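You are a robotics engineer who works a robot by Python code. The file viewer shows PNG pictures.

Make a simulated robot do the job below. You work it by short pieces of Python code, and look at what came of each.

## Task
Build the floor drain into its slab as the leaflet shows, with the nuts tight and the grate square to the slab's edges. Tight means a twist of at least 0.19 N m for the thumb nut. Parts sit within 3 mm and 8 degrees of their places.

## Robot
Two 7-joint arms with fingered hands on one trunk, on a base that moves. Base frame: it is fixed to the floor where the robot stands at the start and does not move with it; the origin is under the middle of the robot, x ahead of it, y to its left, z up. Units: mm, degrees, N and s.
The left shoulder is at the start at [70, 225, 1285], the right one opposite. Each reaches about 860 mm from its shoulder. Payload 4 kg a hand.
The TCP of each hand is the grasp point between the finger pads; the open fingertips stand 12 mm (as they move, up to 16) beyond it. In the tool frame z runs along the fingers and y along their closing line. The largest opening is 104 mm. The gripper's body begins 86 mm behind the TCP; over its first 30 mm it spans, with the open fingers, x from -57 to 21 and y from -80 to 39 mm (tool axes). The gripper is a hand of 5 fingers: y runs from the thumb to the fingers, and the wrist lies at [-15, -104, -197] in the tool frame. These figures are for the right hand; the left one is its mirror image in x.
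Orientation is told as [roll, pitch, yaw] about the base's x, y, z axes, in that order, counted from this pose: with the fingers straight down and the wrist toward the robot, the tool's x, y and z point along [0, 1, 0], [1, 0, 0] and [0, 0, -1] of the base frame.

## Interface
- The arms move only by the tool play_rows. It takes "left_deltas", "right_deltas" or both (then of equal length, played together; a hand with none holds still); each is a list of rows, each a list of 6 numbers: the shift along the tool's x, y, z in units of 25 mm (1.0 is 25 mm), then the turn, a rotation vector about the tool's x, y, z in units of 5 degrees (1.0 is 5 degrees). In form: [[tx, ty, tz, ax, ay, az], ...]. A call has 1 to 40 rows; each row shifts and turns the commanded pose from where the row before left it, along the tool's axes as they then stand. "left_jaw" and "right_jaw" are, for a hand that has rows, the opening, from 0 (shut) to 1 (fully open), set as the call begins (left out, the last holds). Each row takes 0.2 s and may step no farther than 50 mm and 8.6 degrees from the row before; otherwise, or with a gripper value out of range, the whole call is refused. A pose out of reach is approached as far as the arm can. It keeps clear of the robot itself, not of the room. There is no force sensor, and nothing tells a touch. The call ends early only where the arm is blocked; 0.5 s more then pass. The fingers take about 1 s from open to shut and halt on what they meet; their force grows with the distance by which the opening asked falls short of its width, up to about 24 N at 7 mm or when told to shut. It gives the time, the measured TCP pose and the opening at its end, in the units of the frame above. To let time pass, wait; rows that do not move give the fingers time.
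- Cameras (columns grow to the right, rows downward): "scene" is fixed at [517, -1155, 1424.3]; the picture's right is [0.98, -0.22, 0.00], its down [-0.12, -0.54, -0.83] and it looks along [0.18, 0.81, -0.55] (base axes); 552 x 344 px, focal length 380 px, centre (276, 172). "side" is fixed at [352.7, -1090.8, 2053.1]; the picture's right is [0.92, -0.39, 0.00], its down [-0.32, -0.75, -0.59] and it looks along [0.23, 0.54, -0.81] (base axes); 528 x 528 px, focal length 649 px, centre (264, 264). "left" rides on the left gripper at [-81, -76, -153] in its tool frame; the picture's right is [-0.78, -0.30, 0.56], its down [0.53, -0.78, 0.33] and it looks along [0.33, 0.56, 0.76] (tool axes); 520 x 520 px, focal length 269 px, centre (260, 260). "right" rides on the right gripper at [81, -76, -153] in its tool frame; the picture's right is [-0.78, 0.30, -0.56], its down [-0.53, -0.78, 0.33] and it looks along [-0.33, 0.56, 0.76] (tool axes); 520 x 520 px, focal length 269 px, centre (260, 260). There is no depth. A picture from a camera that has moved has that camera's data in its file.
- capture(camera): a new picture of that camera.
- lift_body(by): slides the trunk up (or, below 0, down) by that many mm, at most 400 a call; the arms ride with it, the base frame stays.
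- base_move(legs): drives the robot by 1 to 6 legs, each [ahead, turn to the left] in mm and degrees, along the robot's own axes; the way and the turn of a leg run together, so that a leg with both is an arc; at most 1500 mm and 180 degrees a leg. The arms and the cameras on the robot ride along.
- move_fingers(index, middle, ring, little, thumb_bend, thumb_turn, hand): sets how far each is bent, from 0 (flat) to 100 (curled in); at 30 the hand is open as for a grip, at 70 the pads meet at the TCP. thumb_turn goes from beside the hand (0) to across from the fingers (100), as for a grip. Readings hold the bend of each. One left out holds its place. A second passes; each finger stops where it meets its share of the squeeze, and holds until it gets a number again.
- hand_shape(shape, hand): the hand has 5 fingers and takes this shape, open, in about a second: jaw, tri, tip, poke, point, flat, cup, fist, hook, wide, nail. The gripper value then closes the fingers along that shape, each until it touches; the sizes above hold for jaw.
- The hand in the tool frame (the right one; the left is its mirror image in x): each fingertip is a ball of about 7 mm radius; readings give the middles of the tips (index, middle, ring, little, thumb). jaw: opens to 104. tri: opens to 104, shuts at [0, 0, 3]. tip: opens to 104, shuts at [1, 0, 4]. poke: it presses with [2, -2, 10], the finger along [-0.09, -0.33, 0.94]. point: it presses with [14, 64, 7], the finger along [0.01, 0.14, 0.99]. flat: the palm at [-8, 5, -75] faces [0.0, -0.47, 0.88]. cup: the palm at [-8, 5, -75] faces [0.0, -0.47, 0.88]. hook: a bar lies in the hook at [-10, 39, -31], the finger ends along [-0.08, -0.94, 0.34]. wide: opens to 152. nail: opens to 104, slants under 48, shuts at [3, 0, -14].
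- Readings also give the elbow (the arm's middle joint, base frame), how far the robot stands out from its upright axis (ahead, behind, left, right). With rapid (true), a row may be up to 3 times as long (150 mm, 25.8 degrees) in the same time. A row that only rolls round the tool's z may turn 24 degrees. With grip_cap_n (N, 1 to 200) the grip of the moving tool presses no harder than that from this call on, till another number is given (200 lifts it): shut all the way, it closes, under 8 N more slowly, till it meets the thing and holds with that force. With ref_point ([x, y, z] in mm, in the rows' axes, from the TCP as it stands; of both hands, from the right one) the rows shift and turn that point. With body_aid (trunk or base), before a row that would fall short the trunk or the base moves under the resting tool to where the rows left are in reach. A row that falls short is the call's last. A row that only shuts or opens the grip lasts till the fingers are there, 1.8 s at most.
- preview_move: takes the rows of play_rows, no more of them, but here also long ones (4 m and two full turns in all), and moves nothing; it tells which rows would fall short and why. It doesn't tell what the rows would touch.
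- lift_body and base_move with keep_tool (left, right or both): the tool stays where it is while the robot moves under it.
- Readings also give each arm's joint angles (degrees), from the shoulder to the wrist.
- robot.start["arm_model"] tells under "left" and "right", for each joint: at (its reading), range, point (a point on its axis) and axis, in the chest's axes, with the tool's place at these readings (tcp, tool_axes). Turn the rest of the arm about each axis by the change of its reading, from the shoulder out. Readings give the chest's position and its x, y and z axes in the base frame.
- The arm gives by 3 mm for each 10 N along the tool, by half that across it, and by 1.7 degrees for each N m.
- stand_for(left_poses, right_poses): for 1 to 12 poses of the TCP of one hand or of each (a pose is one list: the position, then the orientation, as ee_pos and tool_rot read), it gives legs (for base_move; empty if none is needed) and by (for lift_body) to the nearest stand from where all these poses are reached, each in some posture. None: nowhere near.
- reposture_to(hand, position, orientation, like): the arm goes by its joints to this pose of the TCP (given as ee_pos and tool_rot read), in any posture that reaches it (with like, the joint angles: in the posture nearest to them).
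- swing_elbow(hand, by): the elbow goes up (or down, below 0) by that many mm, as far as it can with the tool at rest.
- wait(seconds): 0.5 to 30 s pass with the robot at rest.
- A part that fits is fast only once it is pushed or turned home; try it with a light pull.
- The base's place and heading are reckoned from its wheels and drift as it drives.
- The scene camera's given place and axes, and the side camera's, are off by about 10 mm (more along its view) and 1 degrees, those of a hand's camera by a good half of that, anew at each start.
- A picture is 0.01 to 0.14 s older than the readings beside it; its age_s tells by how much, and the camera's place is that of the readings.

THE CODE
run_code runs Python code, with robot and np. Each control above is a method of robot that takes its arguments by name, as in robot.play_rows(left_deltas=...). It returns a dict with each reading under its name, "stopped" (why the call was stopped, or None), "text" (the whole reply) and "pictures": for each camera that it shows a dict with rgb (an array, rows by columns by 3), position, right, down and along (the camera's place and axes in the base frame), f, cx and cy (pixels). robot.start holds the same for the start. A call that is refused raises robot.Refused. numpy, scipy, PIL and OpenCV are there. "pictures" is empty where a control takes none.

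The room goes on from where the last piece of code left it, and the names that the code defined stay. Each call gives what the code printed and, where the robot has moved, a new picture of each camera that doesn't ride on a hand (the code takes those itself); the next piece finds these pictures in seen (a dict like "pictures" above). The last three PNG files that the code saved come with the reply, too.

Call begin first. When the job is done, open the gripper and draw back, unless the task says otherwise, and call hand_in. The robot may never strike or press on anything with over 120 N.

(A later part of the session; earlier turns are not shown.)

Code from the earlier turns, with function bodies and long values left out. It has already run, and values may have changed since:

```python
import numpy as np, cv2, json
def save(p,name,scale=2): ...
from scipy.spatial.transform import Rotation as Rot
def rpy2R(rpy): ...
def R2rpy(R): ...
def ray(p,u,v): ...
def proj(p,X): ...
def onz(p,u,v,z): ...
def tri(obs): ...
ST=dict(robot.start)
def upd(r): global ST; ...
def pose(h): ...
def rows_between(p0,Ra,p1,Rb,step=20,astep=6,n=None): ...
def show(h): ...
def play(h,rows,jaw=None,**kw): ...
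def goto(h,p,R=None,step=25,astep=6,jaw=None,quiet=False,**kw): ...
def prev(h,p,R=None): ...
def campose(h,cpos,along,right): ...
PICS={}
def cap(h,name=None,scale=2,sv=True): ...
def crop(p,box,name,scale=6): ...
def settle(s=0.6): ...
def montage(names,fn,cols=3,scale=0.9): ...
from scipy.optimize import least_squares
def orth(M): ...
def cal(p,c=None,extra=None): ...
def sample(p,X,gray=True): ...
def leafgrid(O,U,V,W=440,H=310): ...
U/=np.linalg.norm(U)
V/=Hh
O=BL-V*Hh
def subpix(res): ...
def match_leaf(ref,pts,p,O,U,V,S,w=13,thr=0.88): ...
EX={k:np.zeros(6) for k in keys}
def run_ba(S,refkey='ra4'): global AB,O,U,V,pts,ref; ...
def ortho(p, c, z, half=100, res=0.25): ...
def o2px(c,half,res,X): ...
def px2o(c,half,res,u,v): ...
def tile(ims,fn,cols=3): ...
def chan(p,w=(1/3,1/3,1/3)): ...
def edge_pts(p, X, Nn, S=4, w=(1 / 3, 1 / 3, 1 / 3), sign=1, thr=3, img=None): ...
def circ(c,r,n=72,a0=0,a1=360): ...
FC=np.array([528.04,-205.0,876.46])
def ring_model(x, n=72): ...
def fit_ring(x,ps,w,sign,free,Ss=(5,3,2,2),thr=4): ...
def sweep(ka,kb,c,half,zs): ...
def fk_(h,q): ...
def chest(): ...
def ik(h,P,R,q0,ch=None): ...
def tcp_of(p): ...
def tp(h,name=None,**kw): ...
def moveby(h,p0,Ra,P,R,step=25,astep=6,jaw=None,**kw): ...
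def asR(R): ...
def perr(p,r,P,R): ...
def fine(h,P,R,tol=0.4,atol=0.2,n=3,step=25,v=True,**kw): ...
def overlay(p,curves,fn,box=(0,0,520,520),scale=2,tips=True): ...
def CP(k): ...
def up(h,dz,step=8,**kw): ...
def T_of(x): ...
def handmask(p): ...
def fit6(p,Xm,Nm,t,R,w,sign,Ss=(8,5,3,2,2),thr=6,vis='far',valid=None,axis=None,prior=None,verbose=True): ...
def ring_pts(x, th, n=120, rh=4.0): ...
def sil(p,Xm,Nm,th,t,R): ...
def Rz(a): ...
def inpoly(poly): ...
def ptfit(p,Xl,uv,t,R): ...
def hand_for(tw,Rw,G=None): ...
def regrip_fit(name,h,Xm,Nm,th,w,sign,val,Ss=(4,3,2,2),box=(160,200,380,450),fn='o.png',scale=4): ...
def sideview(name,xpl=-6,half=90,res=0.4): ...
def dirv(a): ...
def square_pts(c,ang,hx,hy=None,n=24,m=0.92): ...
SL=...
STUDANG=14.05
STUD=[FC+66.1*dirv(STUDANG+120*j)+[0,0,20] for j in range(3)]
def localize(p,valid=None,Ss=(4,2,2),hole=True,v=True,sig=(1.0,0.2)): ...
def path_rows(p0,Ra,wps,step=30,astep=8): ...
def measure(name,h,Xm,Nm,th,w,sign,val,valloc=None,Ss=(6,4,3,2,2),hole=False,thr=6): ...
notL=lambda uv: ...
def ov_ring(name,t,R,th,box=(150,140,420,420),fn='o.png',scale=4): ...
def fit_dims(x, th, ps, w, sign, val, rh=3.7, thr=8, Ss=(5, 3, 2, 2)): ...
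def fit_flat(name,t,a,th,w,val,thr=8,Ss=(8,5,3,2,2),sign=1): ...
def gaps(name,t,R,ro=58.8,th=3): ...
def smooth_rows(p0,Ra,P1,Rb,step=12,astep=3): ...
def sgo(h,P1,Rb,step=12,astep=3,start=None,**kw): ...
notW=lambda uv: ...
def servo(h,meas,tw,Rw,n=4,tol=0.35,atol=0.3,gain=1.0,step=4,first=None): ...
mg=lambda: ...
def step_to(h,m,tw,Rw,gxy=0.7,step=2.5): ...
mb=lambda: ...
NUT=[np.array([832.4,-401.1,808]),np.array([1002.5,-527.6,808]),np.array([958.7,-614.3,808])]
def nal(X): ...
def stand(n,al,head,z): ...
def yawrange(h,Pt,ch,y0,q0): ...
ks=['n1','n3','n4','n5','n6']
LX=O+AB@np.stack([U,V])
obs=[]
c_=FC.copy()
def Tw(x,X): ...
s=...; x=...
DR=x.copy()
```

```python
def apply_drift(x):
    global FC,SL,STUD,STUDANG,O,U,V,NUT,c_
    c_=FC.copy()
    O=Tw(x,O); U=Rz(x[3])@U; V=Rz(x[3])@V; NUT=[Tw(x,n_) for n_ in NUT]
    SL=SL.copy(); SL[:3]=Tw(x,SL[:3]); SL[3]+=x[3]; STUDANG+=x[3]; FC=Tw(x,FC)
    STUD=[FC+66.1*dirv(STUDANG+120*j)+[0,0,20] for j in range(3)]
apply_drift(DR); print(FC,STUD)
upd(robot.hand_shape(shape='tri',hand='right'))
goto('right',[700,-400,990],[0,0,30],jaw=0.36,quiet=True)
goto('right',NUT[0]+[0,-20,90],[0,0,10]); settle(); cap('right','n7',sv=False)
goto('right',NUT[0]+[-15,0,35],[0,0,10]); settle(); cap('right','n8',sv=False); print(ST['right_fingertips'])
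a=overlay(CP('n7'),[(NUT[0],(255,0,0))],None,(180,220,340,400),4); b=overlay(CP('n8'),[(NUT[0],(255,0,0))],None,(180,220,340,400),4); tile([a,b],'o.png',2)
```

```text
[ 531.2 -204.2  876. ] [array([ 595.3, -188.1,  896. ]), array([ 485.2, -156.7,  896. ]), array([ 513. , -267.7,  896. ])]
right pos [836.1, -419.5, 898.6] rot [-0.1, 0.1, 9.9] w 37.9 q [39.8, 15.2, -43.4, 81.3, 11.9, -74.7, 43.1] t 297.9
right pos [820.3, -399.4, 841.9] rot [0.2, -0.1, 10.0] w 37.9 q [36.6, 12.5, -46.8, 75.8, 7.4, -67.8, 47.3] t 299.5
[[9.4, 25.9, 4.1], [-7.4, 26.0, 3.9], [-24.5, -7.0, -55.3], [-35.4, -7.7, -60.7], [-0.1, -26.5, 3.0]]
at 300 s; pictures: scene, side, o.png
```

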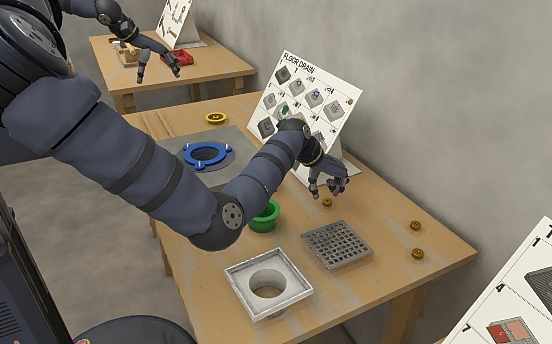

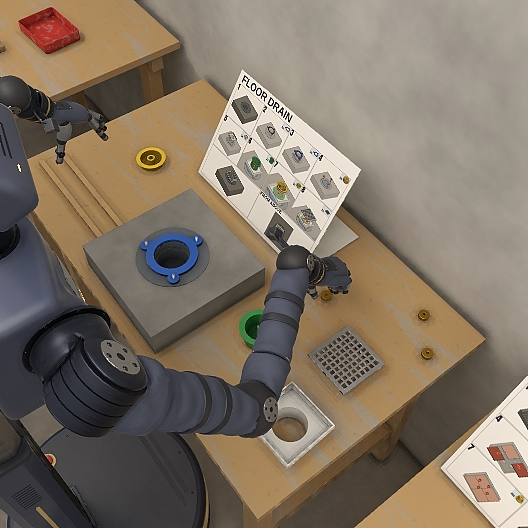

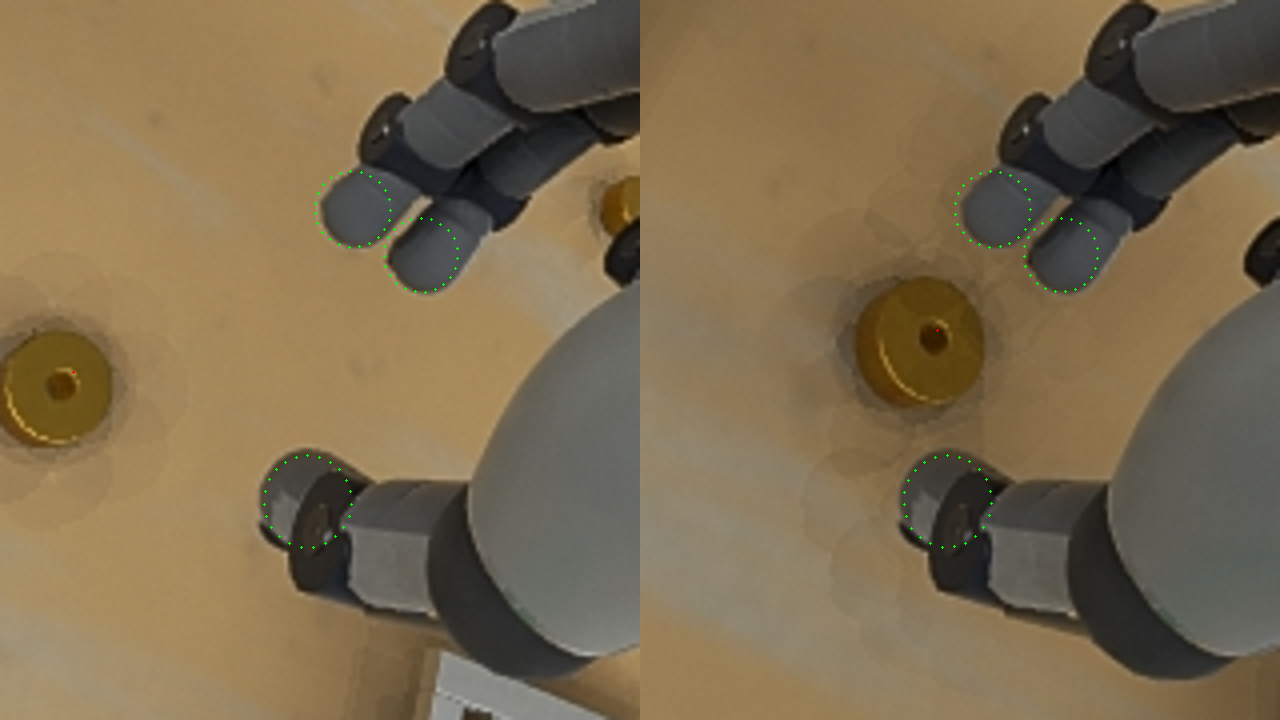

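```python
def cyl_sil(p,c,r,h,R=np.eye(3),n=48,ch=0.0):
    X,N=circ([0,0,0],r,n); far=((c+X@R.T-p['position'])*(N@R.T)).sum(1)>0
    X[~far,2]-=h; return np.array(c)+X@R.T,N@R.T
def fit_nut(ps,c,r=13.,h=11.,zbot=None,free_dims=True,val=None,Ss=(5,3,2,2),w=(0,0,1),thr=6,sign=1):
    y=np.array([c[0],c[1],c[2],r,h],float)
    for S in Ss:
        E=[]
        for p in ps:
            X,N=cyl_sil(p,y[:3],y[3],y[4]); i,uv,n=edge_pts(p,X,N,S=S,w=w,sign=sign,thr=thr)
            v=X[i]-p['position']; v[:,2]=0; v/=np.linalg.norm(v,axis=1)[:,None]; k=np.abs((v*N[i]).sum(1))>0.15
            if val is not None: k&=val(uv)
            E.append((p,i[k],uv[k],n[k]))
        def f(yy):
            out=[((proj(p,cyl_sil(p,yy[:3],yy[3],yy[4])[0][i])-uv)*n).sum(1) for p,i,uv,n in E]
            return np.concatenate(out)
        if free_dims: g=lambda z: np.array([z[0],z[1],zbot+z[3],z[2],z[3]]); z0=[y[0],y[1],y[3],y[4]]
        elif zbot is not None: g=lambda z: np.array([z[0],z[1],zbot+h,r,h]); z0=y[:2]
        else: g=lambda z: np.array([z[0],z[1],z[2],r,h]); z0=y[:3]
        s=least_squares(lambda z:f(g(z)),z0,loss='cauchy',f_scale=0.4); y=g(s.x)
    print('nut',np.round(y,2).tolist(),round(np.median(np.abs(s.fun)),2),len(s.fun)); return y
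print(tri([(CP('n7'),180+61/4,220+385/4),(CP('n8'),180+(934-640)/4,220+339/4)]))
c=onz(CP('n8'),180+(934-640)/4,220+339/4,810.5); print(c)
for k in('n7','n8'): y=fit_nut([CP(k)],onz(CP(k),*((180+61/4,220+385/4) if k=='n7' else (180+(934-640)/4,220+339/4)),810.5),zbot=799.6)
overlay(CP('n8'),[(cyl_sil(CP('n8'),y[:3],y[3],y[4])[0],(255,0,0)),(circ(y[:3],3.3,12)[0],(0,0,255))],'o.png',(225,280,285,335),14,tips=False)
```

```text
(array([ 828.6, -397.7,  815.7]), [0.32, 0.37])
[ 831.8 -399.6  810.5]
nut [830.6, -399.36, 809.92, 12.61, 10.32] 0.07 42
nut [832.52, -399.79, 809.56, 12.49, 9.96] 0.05 44
at 300 s; pictures: o.png
```

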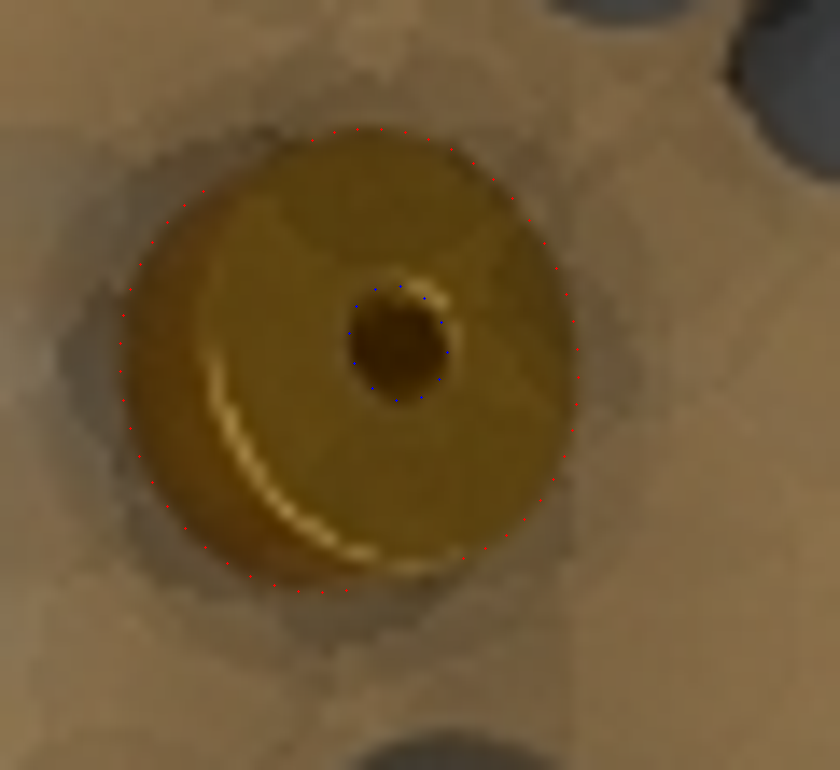

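```python
NR,NH=12.5,10.3
def pick_nut(c,yaw,name):
    Rg=rpy2R([0,0,yaw]); Pg=np.array([c[0],c[1],811.3])-Rg@np.array([0.7,1.0,0])
    fine('right',Pg+[0,0,20],Rg,n=1); cap('right',name+'a',sv=False)
    y=fit_nut([CP(name+'a')],c,NR,NH,zbot=799.7,free_dims=False,Ss=(6,4,3,2),val=notTR)
    Pg=np.array([y[0],y[1],811.3])-Rg@np.array([0.7,1.0,0])
    P_,R_=tcp_of(PICS[name+'a']); moveby('right',P_,R_,Pg,Rg,step=5); settle(0.5)
    P_,R_=tp('right',name+'b',sv=False); y=fit_nut([CP(name+'b')],y[:3],NR,NH,zbot=799.7,free_dims=False,val=notTR); print('tool',R_.T@(y[:3]-P_),P_)
    return y
notTR=lambda uv: np.ones(len(uv),bool)
y=pick_nut(y[:3],10,'k1')
play('right',[[0]*6]*8,jaw=0.0,grip_cap_n=5); settle(0.6); cap('right','k1c',sv=False); show('right'); print(ST['right_fingertips'])
up('right',16,4); settle(0.6); cap('right','k1d',sv=False); show('right'); print(ST['right_fingertips'])
tile([overlay(CP(k),[],None,(220,250,300,350),5.5) for k in('k1b','k1c','k1d')],'o.png',3)
```

```text
err [1.17, -0.6, -1.62] [-0.23, 0.01, 0.04]
nut [831.84, -399.67, 810.0, 12.5, 10.3] 0.06 43
nut [832.96, -400.93, 810.0, 12.5, 10.3] 0.18 44
tool [-0.3  1.2  2.1] [ 831.7 -400.8  812.1]
right pos [830.8, -400.6, 811.7] rot [-0.3, 0.1, 10.0] w 18.7 q [36.9, 10.5, -47.2, 67.9, 6.5, -62.0, 46.9] t 305.8
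[[8.8, 15.7, 4.3], [-9.0, 12.1, 3.2], [-24.8, -6.2, -62.6], [-37.3, -7.4, -66.4], [0.3, -18.1, 3.1]]
right pos [832.4, -401.4, 827.3] rot [-0.3, 0.1, 10.0] w 18.1 q [37.5, 11.1, -46.6, 70.4, 7.3, -64.6, 46.3] t 307.9
[[8.8, 15.7, 4.3], [-9.0, 11.7, 3.4], [-24.4, -4.9, -63.6], [-35.8, -5.7, -69.5], [0.3, -18.1, 3.1]]
at 308 s; pictures: scene, side, o.png
```

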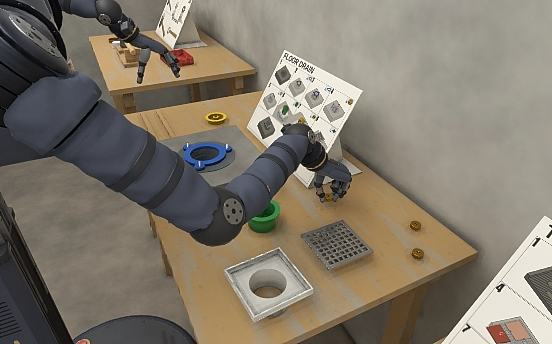

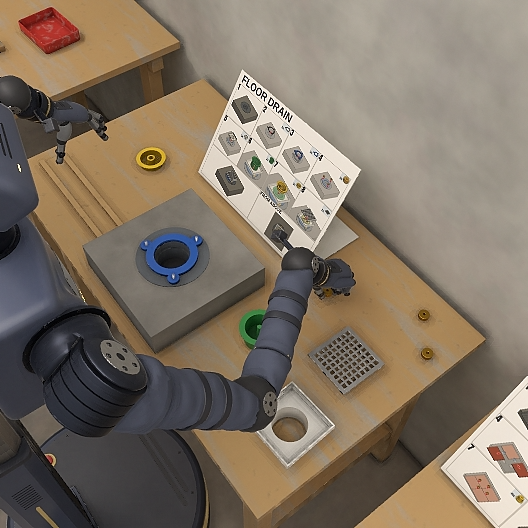

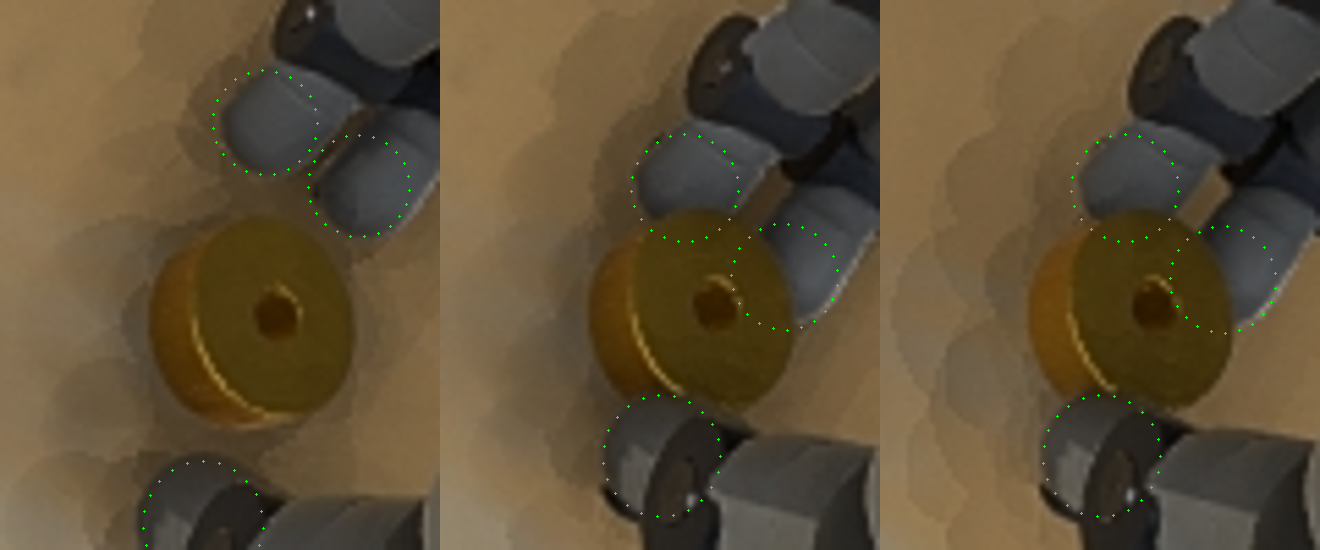

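```python
handT=inpoly([[520,520],[520,315],[440,250],[360,205],[300,235],[268,245],[245,258],[232,280],[238,290],[262,289],[268,303],[262,320],[250,323],[230,322],[225,345],[240,365],[300,385],[330,380],[385,378],[470,480]])
notT=lambda uv: ~handT(uv)
nutval=lambda uv: ~inpoly([[225,317],[262,320],[275,350],[225,350]])(uv)
def nut_inhand(name,zt=None):
    p=CP(name); P_,R_=tcp_of(PICS[name]); c=P_+R_@GN
    def mdl(z): 
        cc=P_+R_@np.array([z[0],z[1],GN[2] if zt is None else zt]); return cc,cyl_sil(p,cc,NR,NH,R_@np.diag([1,-1,-1.]))
    z=GN[:2].copy()
    for S in(4,3,2,2):
        cc,(X,N)=mdl(z); i,uv,n=edge_pts(p,X,N,S=S,w=(0,-0.5,1),sign=1,thr=4); k=nutval(uv); i,uv,n=i[k],uv[k],n[k]
        s=least_squares(lambda z:((proj(p,mdl(z)[1][0][i])-uv)*n).sum(1),z,loss='cauchy',f_scale=0.4); z=s.x
    return np.array([z[0],z[1],GN[2] if zt is None else zt]),np.median(np.abs(s.fun)),len(i)
P_,R_=tcp_of(PICS['k1c']); y=fit_nut([CP('k1c')],y[:3],NR,NH,zbot=799.7,free_dims=False,val=nutval,w=(0,-0.5,1),thr=4); GN=R_.T@(y[:3]-P_); print(GN,P_)
print(nut_inhand('k1c'),nut_inhand('k1d'))
def hand_for_nut(top,yaw):
    Rh=rpy2R([0,0,yaw]); return np.array(top)-Rh@GN,Rh
sgo('right',[800,-400,930],[0,0,20],step=25,astep=6)
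sgo('right',*hand_for_nut(STUD[2]+[0,0,30],120),step=30,astep=7); settle(0.6); show('right'); print(ST['right_elbow'])
def mnut(name,j,v=True,upd_=True):
    global GN
    cap('right',name,sv=False); EX[name]=np.zeros(6); p0=CP(name); P_,R_=tcp_of(PICS[name]); g,res,nn=nut_inhand(name); dg=g-GN
    if upd_: GN=g
    EX[name]=localize(PICS[name],valid=notT,hole=False,v=False); p=CP(name)
    D=np.stack([p['right'],p['down'],p['along']],1)@np.stack([p0['right'],p0['down'],p0['along']],1).T
    Ph=p['position']+D@(P_-p0['position']); Rh=D@R_; t=Ph+Rh@g
    if v: print('top-stud',np.round(t-STUD[j],2).tolist(),'rpy',R2rpy(Rh),'shift',np.round(dg[:2],2).tolist(),round(res,2),nn,'t',ST['time_s'])
    return t,Ph,Rh
def ov_nut(name,t,Rh,j,fn='o.png',box=(200,235,320,365),scale=7):
    p=CP(name); return overlay(p,[(cyl_sil(p,t,NR,NH,Rh@np.diag([1,-1,-1.]))[0],(255,0,0)),(circ(STUD[j],2.2,8)[0],(0,255,0)),(circ(STUD[j]-[0,0,12],13.4,24)[0],(0,255,255))],fn,box,scale,tips=False)
t,Ph,Rh=mnut('k2',2); ov_nut('k2',t,Rh,2); save(PICS['k2'],'k2.png')
```

```text
nut [833.75, -400.36, 810.0, 12.5, 10.3] 0.15 35
[0.1 2.1 2.1] [ 831.7 -400.8  812.1]
(array([0.1, 2.1, 2.1]), np.float64(0.14039901700707094), 40) (array([0.2, 2. , 2.1]), np.float64(0.1164747846713006), 40)
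right pos [513.8, -269.2, 927.0] rot [-0.1, 0.1, 119.7] w 17.6 q [44.1, 10.4, -67.4, 100.0, 65.5, -74.0, -32.6] t 315.1
[549.1, -654.6, 1054.9]
top-stud [-0.44, 0.43, 27.62] rpy [ -0.1   0.2 119.8] shift [0.43, 0.33] 0.31 40 t 315.1
at 315 s; pictures: scene, side, o.png, k2.png
```

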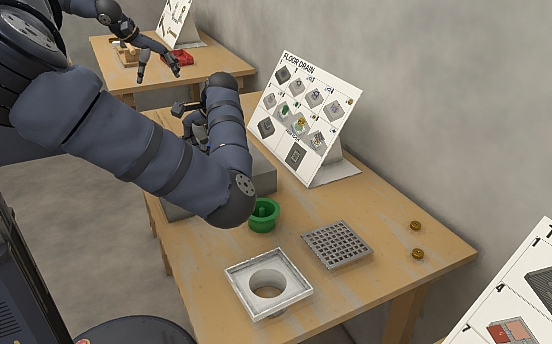

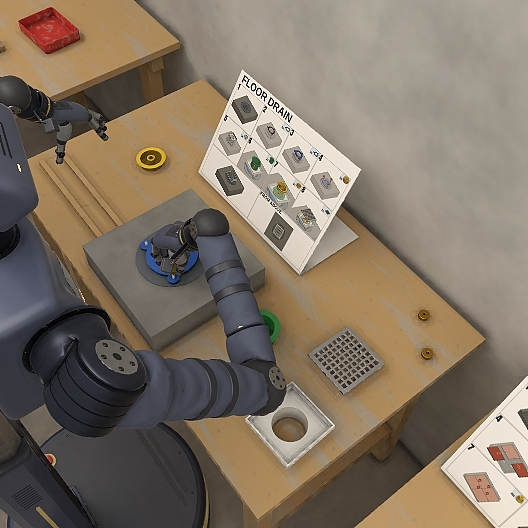

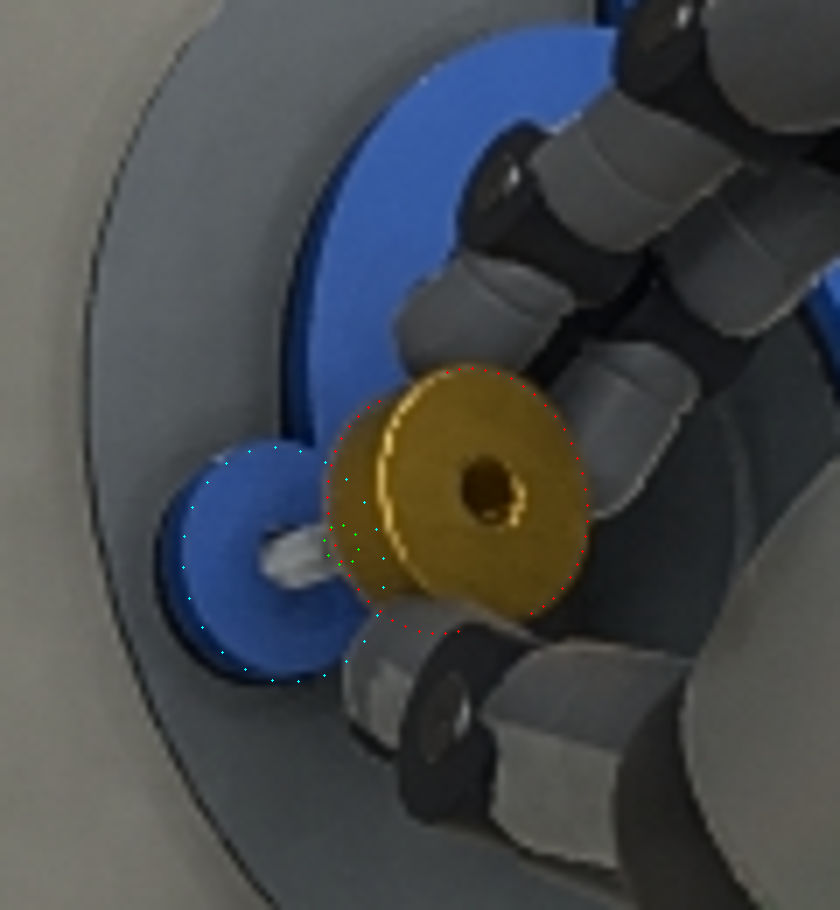

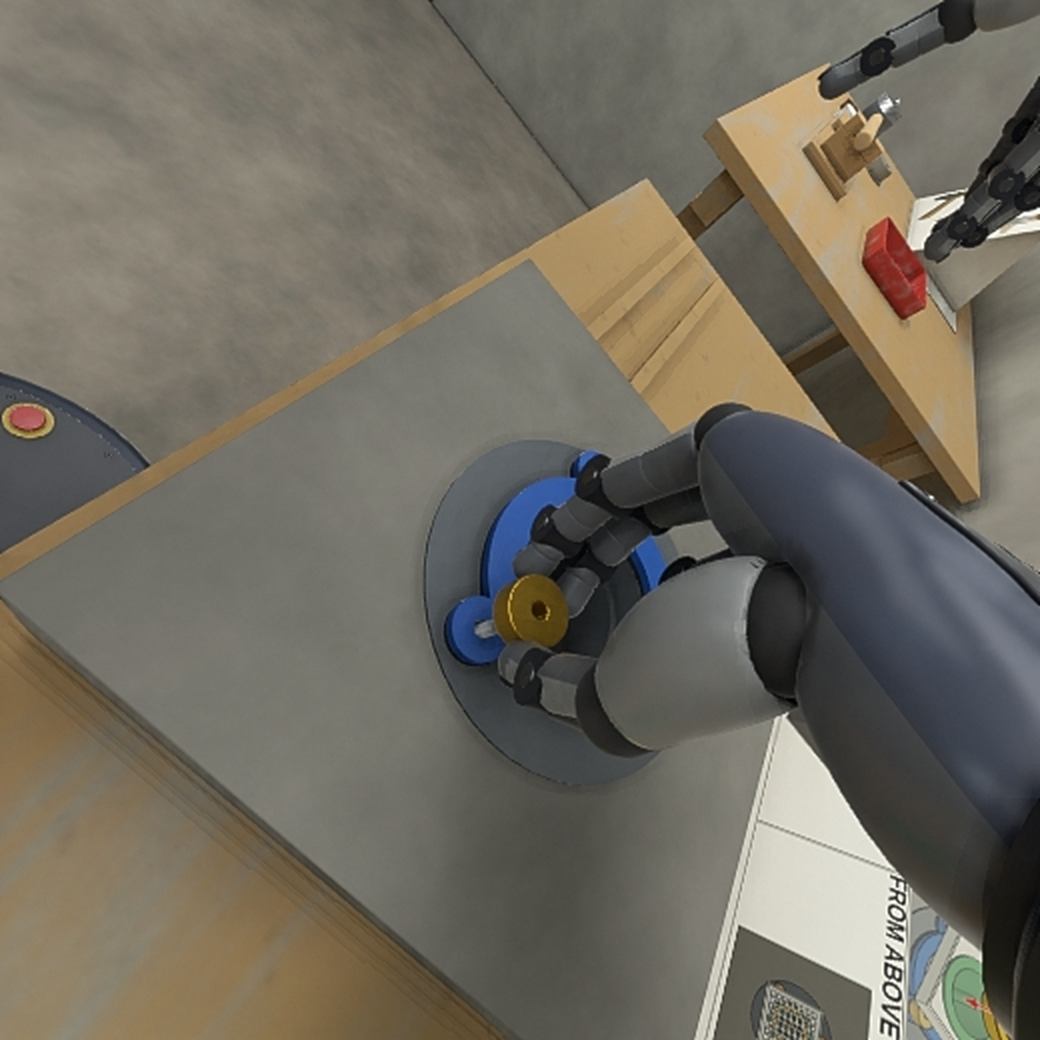

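```python
NW=[(-1,0,1)]
def nut_inhand(name,zt=None):
    p=CP(name); P_,R_=tcp_of(PICS[name]); im=chan(p,NW[0])
    def mdl(z): 
        cc=P_+R_@np.array([z[0],z[1],GN[2] if zt is None else zt]); return cc,cyl_sil(p,cc,NR,NH,R_@np.diag([1,-1,-1.]))
    z=GN[:2].copy()
    for S in(4,3,2,2):
        cc,(X,N)=mdl(z); i,uv,n=edge_pts(p,X,N,S=S,img=im,sign=1,thr=6); k=nutval(uv); i,uv,n=i[k],uv[k],n[k]
        s=least_squares(lambda z:((proj(p,mdl(z)[1][0][i])-uv)*n).sum(1),z,loss='cauchy',f_scale=0.4); z=s.x
    return np.array([z[0],z[1],GN[2] if zt is None else zt]),np.median(np.abs(s.fun)),len(i)
def nstep(m,j,z,yaw=None,gxy=0.8,step=3):
    t,Ph,Rh=m; e=STUD[j]+[0,0,z]-t; e[:2]*=gxy
    Rt=rpy2R([0,0,R2rpy(Rh)[2] if yaw is None else yaw]); a=Rot.from_matrix(Rt@Rh.T).as_rotvec(); a[:2]*=0.5; D=Rot.from_rotvec(a).as_matrix()
    moveby('right',Ph,Rh,t+e+D@(Ph-t),D@Rh,step=step,astep=4); settle(0.5)
m=mnut('k2',2); nstep(m,2,14,step=5); m=mnut('k2',2)
for i in range(2):
    if np.linalg.norm((m[0]-STUD[2])[:2])>0.5: nstep(m,2,13,gxy=0.7); m=mnut('k2',2)
ims=[ov_nut('k2',m[0],m[2],2,None,(215,255,305,345),5)]
for z in(9,6):
    nstep(m,2,z,gxy=0.4,step=2); m=mnut('k2',2); ims.append(ov_nut('k2',m[0],m[2],2,None,(215,255,305,345),5))
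tile(ims,'o.png',3)
```

```text
top-stud [-0.61, 0.62, 27.71] rpy [ -0.1   0.2 119.8] shift [0.1, 0.26] 0.16 40 t 315.1
top-stud [-0.33, 0.52, 13.95] rpy [ -0.1   0.2 119.8] shift [-0.01, -0.02] 0.17 39 t 316.5
top-stud [0.05, -0.2, 12.52] rpy [ -0.1   0.2 119.8] shift [-0.56, -0.07] 0.22 40 t 317.5
top-stud [-0.99, 0.49, 9.81] rpy [ -0.1   0.2 119.8] shift [0.09, -0.38] 0.28 40 t 318.9
top-stud [-0.59, 1.82, 7.59] rpy [ -0.   -0.2 120.1] shift [-0.58, 1.49] 0.31 39 t 320.0
at 320 s; pictures: scene, side, o.png
```

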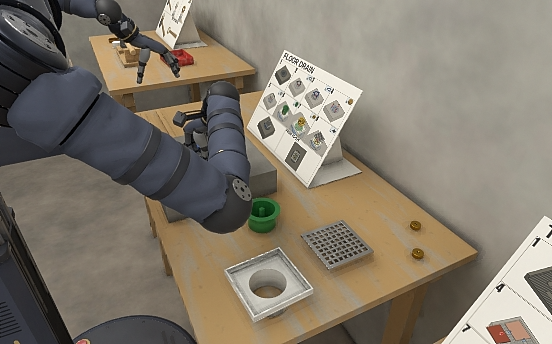

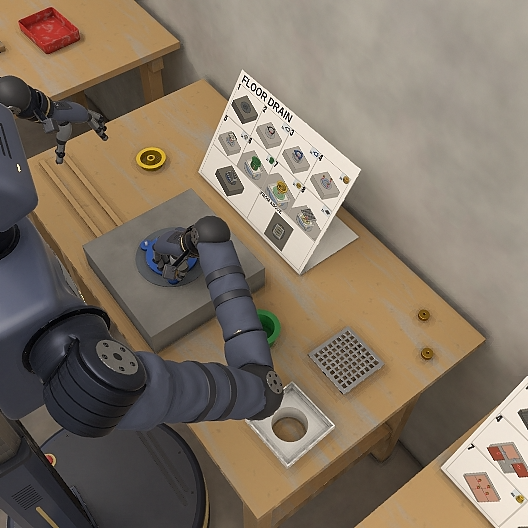

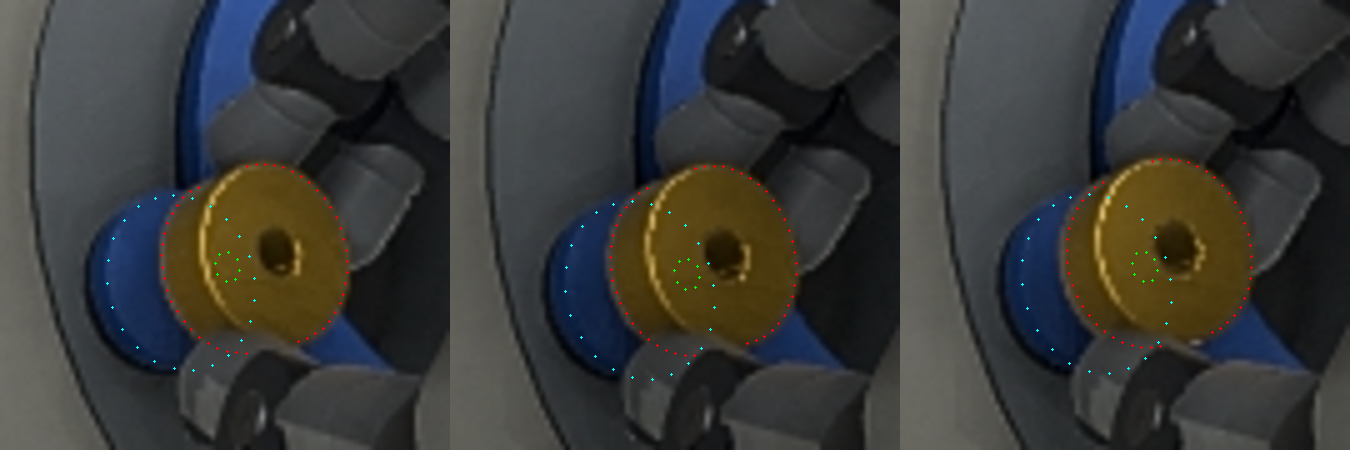

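```python
def nut_on_axis(name,j,z0=8.):
    # free 3D fit constrained: height + sideways offset (perpendicular to the view)
    p=CP(name); im=chan(p,NW[0]); v=STUD[j]-p['position']; v[2]=0; v/=np.linalg.norm(v); w=np.array([-v[1],v[0],0])
    z=np.array([z0,0.])
    mdl=lambda z: cyl_sil(p,STUD[j]+[0,0,z[0]]+w*z[1],NR,NH)
    for S in(7,4,3,2,2):
        X,N=mdl(z); i,uv,n=edge_pts(p,X,N,S=S,img=im,sign=1,thr=6); k=nutval(uv); i,uv,n=i[k],uv[k],n[k]
        s=least_squares(lambda z:((proj(p,mdl(z)[0][i])-uv)*n).sum(1),z,loss='cauchy',f_scale=0.4 if S<4 else 1.0); z=s.x
    return round(float(z[0]),2),np.round(w*z[1],2)[:2].tolist(),round(float(np.median(np.abs(s.fun))),2)
print(nut_on_axis('k2',2))
t,Ph,Rh=m; moveby('right',Ph,Rh,Ph+[0.9,-0.3,0],Rh); settle(0.6)
m=mnut('k3',2,upd_=False); print(nut_on_axis('k3',2),m[1]-STUD[2],ST['right_fingertips']); ims=[ov_nut('k3',m[0],m[2],2,None,(215,255,305,345),5)]
def turn(deg,dz=0,per=8.0,ref=None,**kw):
    n=int(np.ceil(abs(deg)/per)); rows=[[0,0,dz/n/25,0,0,deg/n/5]]*n   # +deg = clockwise seen from above
    r=[float(GN[0]),float(GN[1]),0.0] if ref is None else ref
    return play('right',rows,ref_point=r,**kw)
for i in range(2):
    turn(50,0); settle(0.5); m=mnut('k3',2,upd_=False); print(nut_on_axis('k3',2),m[1]-STUD[2],ST['right_fingertips']); ims.append(ov_nut('k3',m[0],m[2],2,None,(215,255,305,345),5))
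tile(ims,'o.png',3)
```

```text
(9.39, [-1.02, 0.3], 0.17)
top-stud [-0.48, 1.73, 7.58] rpy [  0.1  -0.2 120.1] shift [0.04, 0.03] 0.3 39 t 320.9
(9.31, [-0.93, 0.27], 0.19) [ 1.1 -1.7  9.7] [[8.5, 16.1, 4.1], [-9.5, 11.7, 2.3], [-24.4, -4.9, -63.6], [-35.8, -5.7, -69.5], [0.7, -16.9, 2.4]]
top-stud [1.08, 1.85, 7.21] rpy [ 0.4  0.  70.2] shift [-0.03, 0.3] 0.22 40 t 323.2
(9.09, [-0.54, 1.23], 0.14) [-0.7 -1.8  9.3] [[9.4, 15.7, 3.7], [-9.5, 11.7, 2.3], [-24.4, -4.9, -63.6], [-35.8, -5.7, -69.5], [0.1, -17.0, 2.9]]
top-stud [1.47, 1.93, 6.3] rpy [ 0.5  0.  19.8] shift [0.51, 0.97] 0.21 39 t 325.4
(6.73, [1.08, 2.15], 0.2) [-2.9  0.2  8.4] [[9.4, 15.7, 3.7], [-9.5, 11.7, 2.3], [-24.4, -4.9, -63.6], [-35.8, -5.7, -69.5], [0.2, -16.0, 1.4]]
at 325 s; pictures: scene, side, o.png
```

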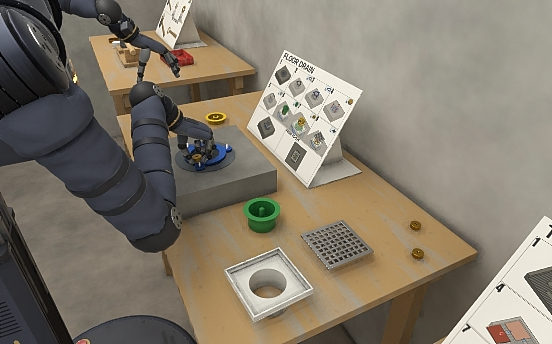

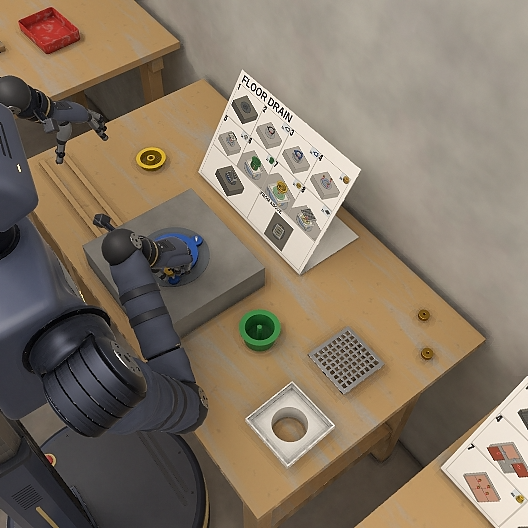

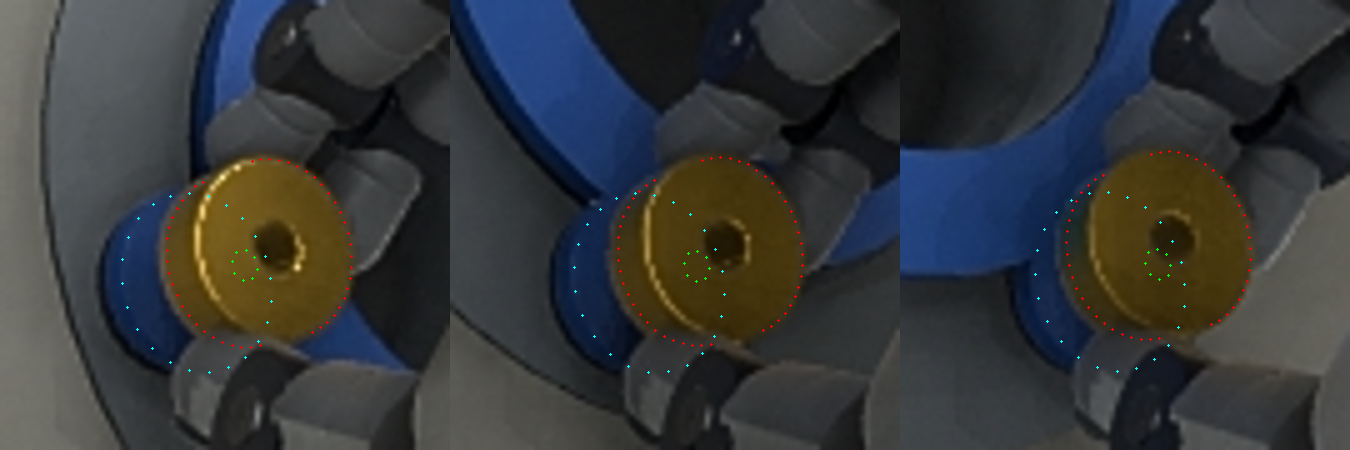

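```python
crop(PICS['k3'],(235,272,300,337),'c.png',12)
for cp,al,ang in (([430,-20,960],[0.3,-1,-0.25],0),):
    for rr in range(0,360,30):
        a=np.radians(rr); alv=np.array(al)/np.linalg.norm(al); e1=np.cross(alv,[0,0,1.]); e1/=np.linalg.norm(e1); e2=np.cross(alv,e1)
        Pp,Rr=campose('left',cp,al,np.cos(a)*e1+np.sin(a)*e2); q,e,el=ik('left',Pp,Rr,ST['left_joint angles']); print(rr,Pp,R2rpy(Rr),round(e,1),q,el)
```

```text
0 [ 480.  -184.9  882.2] [-49.9 -38.7 -51.1] 0.0 [  56.2   51.5 -112.9   68.7    3.6   81.3   72.9] [ 439.3    7.5 1156.5]
30 [ 497.3 -181.   887.1] [-11.5 -41.9 -83.5] 0.0 [  71.5   52.4 -127.1   77.2    2.6   73.7   46.6] [ 460.1   12.4 1206. ]
60 [ 510.4 -180.2  899.9] [  21.5  -29.8 -110.5] 0.0 [  61.2   62.8 -101.5   90.   -22.6   63.8   38.6] [ 406.6   45.2 1200.7]
90 [ 515.9 -182.9  917.2] [  43.4   -9.1 -125.1] 0.0 [  82.    67.4 -124.7  103.8  -20.7   47.4   10.4] [ 399.9   59.1 1254.2]
120 [ 512.3 -188.3  934.4] [  60.1   15.  -131.4] 0.0 [  60.5   77.6 -100.3  115.5  -39.3   36.7   -4.4] [ 337.5   78.8 1238. ]
150 [ 500.6 -194.9  946.9] [  77.6   39.8 -130.2] 0.0 [ 21.7  82.2 -66.5 122.  138.9 -25.6 142.4] [ 291.7   85.1 1229.5]
180 [ 483.8 -201.   951.3] [ 108.6   62.2 -112.6] 0.0 [-17.3  78.4 -34.2 121.  157.1 -22.3  87.8] [ 253.8   81.7 1206.6]
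210 [ 466.5 -205.   946.4] [-179.1   68.   -52.6] 0.0 [-32.5  62.  -15.8 112.8 150.2 -35.2  57.2] [ 191.4   49.5 1140.2]
240 [ 453.4 -205.8  933.6] [-133.8   49.1  -20. ] 0.0 [  44.9   69.9 -115.6  100.2   33.4   52.8  155.8] [ 346.9   64.4 1186.8]
270 [ 447.9 -203.1  916.3] [-113.5   24.6  -14.6] 0.0 [  45.    61.8 -116.2   86.3   29.1   67.2  133.8] [ 376.1   43.1 1157.6]
300 [ 451.5 -197.7  899.1] [-97.3   0.1 -18.2] 0.0 [  1.   47.8 -37.1  74.3 155.2 -78.2 -34.9] [ 281.    -2.9 1055.1]
330 [ 463.2 -191.1  886.6] [-78.2 -22.4 -29.2] 0.0 [  52.9   50.7 -118.5   67.6   16.3   83.1   91.7] [ 433.     4.8 1143.4]
at 325 s; pictures: c.png
```

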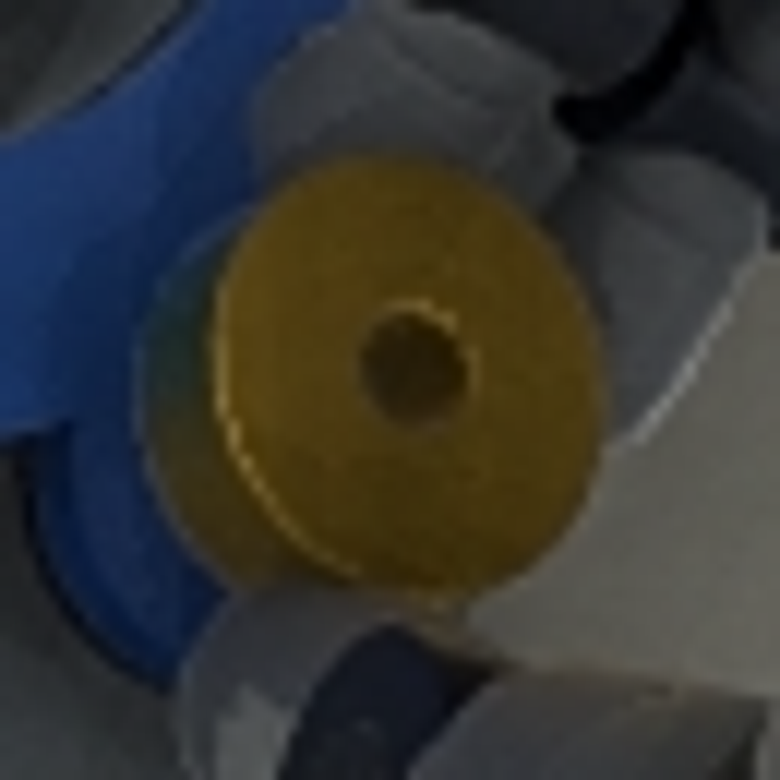

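```python
def hole_px(p,guess,r=6):
    im=chan(p,(0.6,0.4,0)); u0,v0=guess
    for it in range(3):
        yy,xx=np.mgrid[int(v0)-9:int(v0)+10,int(u0)-9:int(u0)+10]; sub=im[yy,xx]; d=np.hypot(xx+.5-u0,yy+.5-v0)
        bg=np.median(sub[(d>6.5)&(d<9)]); w=np.clip(bg*0.85-sub,0,None)*(d<r+1); w=np.minimum(w,np.percentile(w[w>0],50)) if (w>0).any() else w
        if w.sum()==0: break
        u0,v0=((xx+.5)*w).sum()/w.sum(),((yy+.5)*w).sum()/w.sum()
    return np.array([u0,v0])
for k in('k1c','k1d','k2','k3'): print(k,np.round(hole_px(PICS[k],(270,304)),2).tolist())
ims=[]
for i in range(2):
    up('right',3,1.5); settle(0.5); m=mnut('k4',2,upd_=False); print(np.round(hole_px(PICS['k4'],(270,304)),2).tolist(),m[1]-STUD[2],ST['right_fingertips']); ims.append(ov_nut('k4',m[0],m[2],2,None,(225,265,305,345),8))
tile(ims,'o.png',2)
```

```text
k1c [269.9, 306.11]
k1d [269.62, 306.15]
k2 [270.21, 304.64]
k3 [269.48, 302.8]
top-stud [1.46, 2.09, 7.79] rpy [ 0.4  0.1 20. ] shift [0.86, -0.04] 0.18 38 t 326.7
[268.96, 303.97] [-1.8  0.4  9.9] [[9.4, 15.7, 3.7], [-9.5, 11.7, 2.3], [-24.4, -4.9, -63.6], [-35.8, -5.7, -69.5], [0.1, -17.7, 3.3]]
top-stud [0.44, 1.86, 11.63] rpy [ 0.4  0.1 20. ] shift [0.88, -0.04] 0.23 38 t 327.9
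[268.93, 303.96] [-2.8  0.1 13.7] [[9.4, 15.7, 3.7], [-9.5, 11.7, 2.3], [-24.4, -4.9, -63.6], [-35.8, -5.7, -69.5], [0.1, -17.7, 3.3]]
at 328 s; pictures: scene, side, o.png
```

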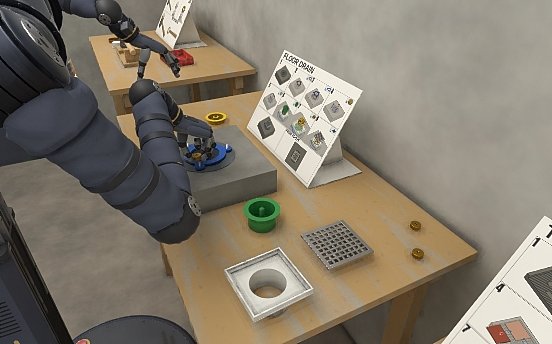

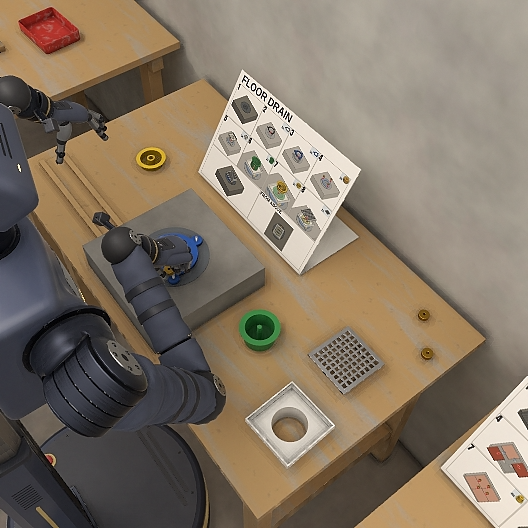

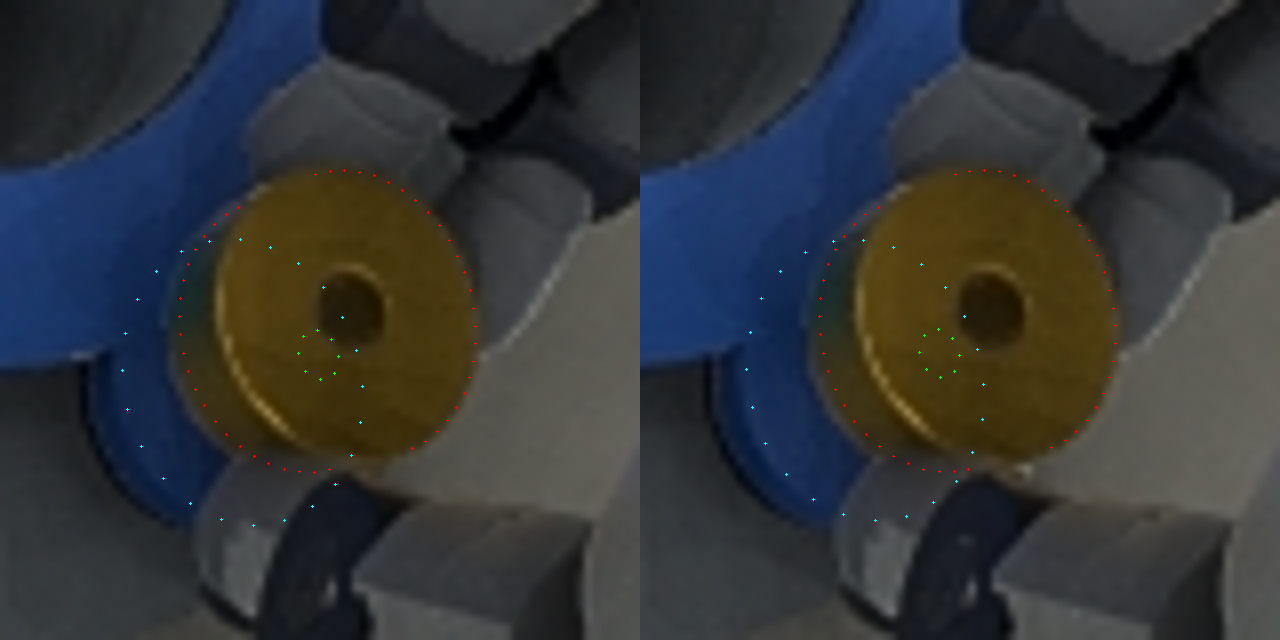

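```python
up('right',15,6)
park=FC-105*dirv(STUDANG)+80*dirv(STUDANG-90); park[2]=SL[2]
GN=np.array([0.5,2.6,1.5])
sgo('right',*hand_for_nut(park+[0,0,40],90),step=20,astep=7)
sgo('right',*hand_for_nut(park+[0,0,15],90),step=8); settle(0.5)
m=mnut('k5',2,upd_=False); print(m[1]-park)
t,Ph,Rh=m; moveby('right',Ph,Rh,np.array([Ph[0],Ph[1],park[2]+11.6]),Rh,step=2); settle(0.5)
play('right',[[0]*6]*4,jaw=0.36); settle(0.5)
up('right',25,8); settle(0.5)
def capL(name,h='right',val=None):
    cap(h,name,sv=False); EX[name]=localize(PICS[name],valid=val or (notT2 if h=='right' else notW),hole=False,v=False); return CP(name)
notT2=lambda uv: ~inpoly([[520,520],[520,315],[440,250],[360,205],[290,225],[255,250],[255,285],[290,300],[290,325],[240,328],[238,355],[280,395],[385,385],[470,480]])(uv)
ps=[capL('k6')]
for yw,nm in((140,'k7'),(40,'k8')):
    goto('right',park+[0,0,45],[0,0,yw],quiet=True); settle(0.5); ps.append(capL(nm))
for p in ps: y=fit_nut([p],park+[0,0,10.3],zbot=SL[2],w=(-1,0,1),thr=6,val=notT2,Ss=(7,5,3,2))
y=fit_nut(ps,y[:3],zbot=SL[2],w=(-1,0,1),thr=6,val=notT2)
print(tri([(p,*hole_px(p,proj(p,y[:3]))) for p in ps]),SL[2])
tile([overlay(p,[(cyl_sil(p,y[:3],y[3],y[4])[0],(255,0,0))],None,tuple(int(a) for a in np.r_[proj(p,y[:3]).astype(int)-28,proj(p,y[:3]).astype(int)+28]),8,tips=False) for p in ps],'o.png',3)
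```

```text
top-stud [-65.01, -39.23, -6.9] rpy [-0.2  0.4 90. ] shift [0.02, 0.6] 0.23 41 t 334.2
[-0.2 -2.9 17.1]
nut [451.07, -304.27, 874.39, 13.47, 0.79] 0.07 41
nut [444.52, -307.26, 883.36, 12.49, 9.77] 0.05 43
nut [447.36, -310.6, 883.89, 12.33, 10.29] 0.06 37
nut [445.31, -309.75, 889.62, 10.56, 16.02] 0.31 123
(array([ 444.7, -310.2,  887.7]), [0.12, 0.06, 0.07]) 873.5956467384691
at 347 s; pictures: scene, side, o.png
```

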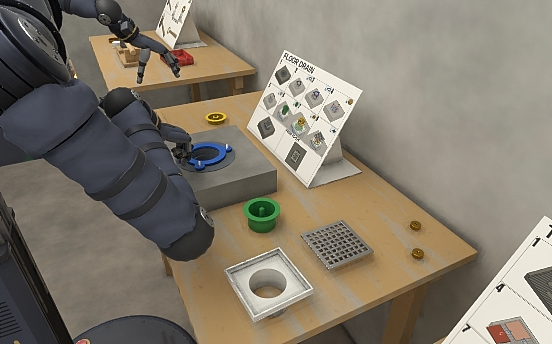

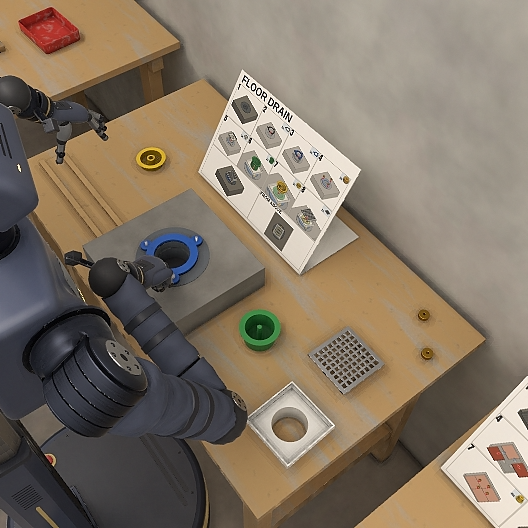

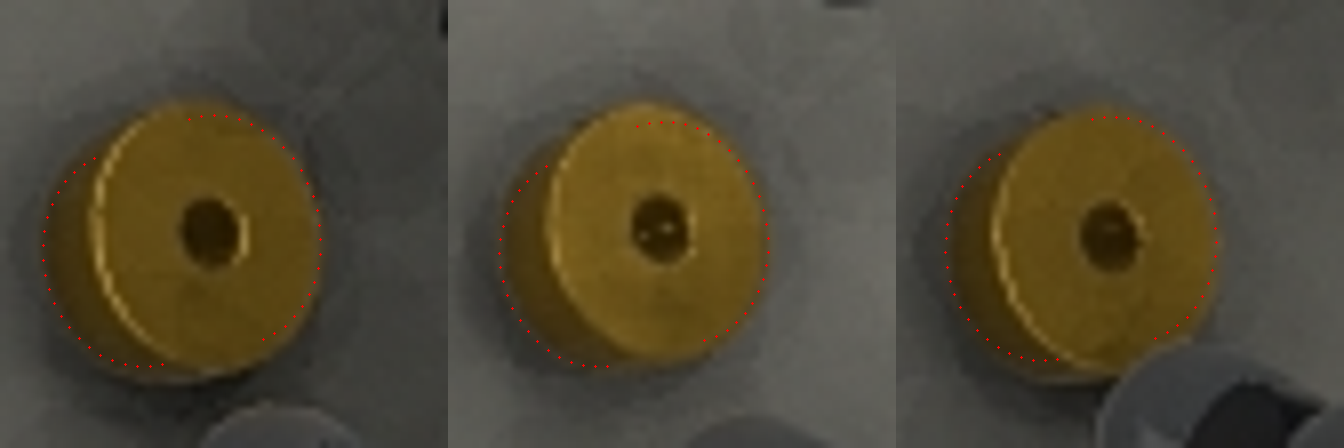

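```python
def fit_head(ps,y,free,val=None,w=(-1,0,1),thr=6,Ss=(4,3,2,2),v=True):
    y=np.array(y,float)
    for S in Ss:
        E=[]
        for p in ps:
            X,N=cyl_sil(p,y[:3],y[3],y[4]); i,uv,n=edge_pts(p,X,N,S=S,w=w,sign=1,thr=thr)
            vv=X[i]-p['position']; vv[:,2]=0; vv/=np.linalg.norm(vv,axis=1)[:,None]; k=np.abs((vv*N[i]).sum(1))>0.15
            if val is not None: k&=val(uv)
            E.append((p,i[k],uv[k],n[k]))
        def f(z):
            yy=y.copy(); yy[free]=z; return np.concatenate([((proj(p,cyl_sil(p,yy[:3],yy[3],yy[4])[0][i])-uv)*n).sum(1) for p,i,uv,n in E])
        s=least_squares(f,y[free],loss='cauchy',f_scale=0.4 if S<4 else 1); y[free]=s.x
    if v: print('head',np.round(y,2).tolist(),round(np.median(np.abs(s.fun)),2),len(s.fun))
    return y
yh=fit_head(ps,[444.7,-310.2,887.7,12.2,10],[0,1,2,3,4],notT2); print(yh[2]-SL[2])
goto('right',[500,-380,945],[30,-35,60],quiet=True); settle(0.5); p=capL('k9'); show('right')
uv=proj(p,yh[:3]); print(uv,p['position']); save(p,'k9.png')
if 20<uv[0]<500 and 20<uv[1]<500: overlay(p,[(cyl_sil(p,yh[:3],yh[3],yh[4])[0],(255,0,0))],'o.png',tuple(int(a) for a in np.r_[uv.astype(int)-40,uv.astype(int)+40]),10,tips=False)
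```

```text
head [444.81, -310.19, 887.87, 12.19, 9.64] 0.1 123
14.279255623322683
right pos [500.1, -380.3, 945.0] rot [30.3, -35.1, 59.5] w 37.6 q [26.6, 53.2, -76.9, 123.6, 1.2, -1.3, 61.7] t 349.3
[170.7 318.1] [ 418.6 -517.2 1047.2]
at 349 s; pictures: scene, side, k9.png, o.png
```

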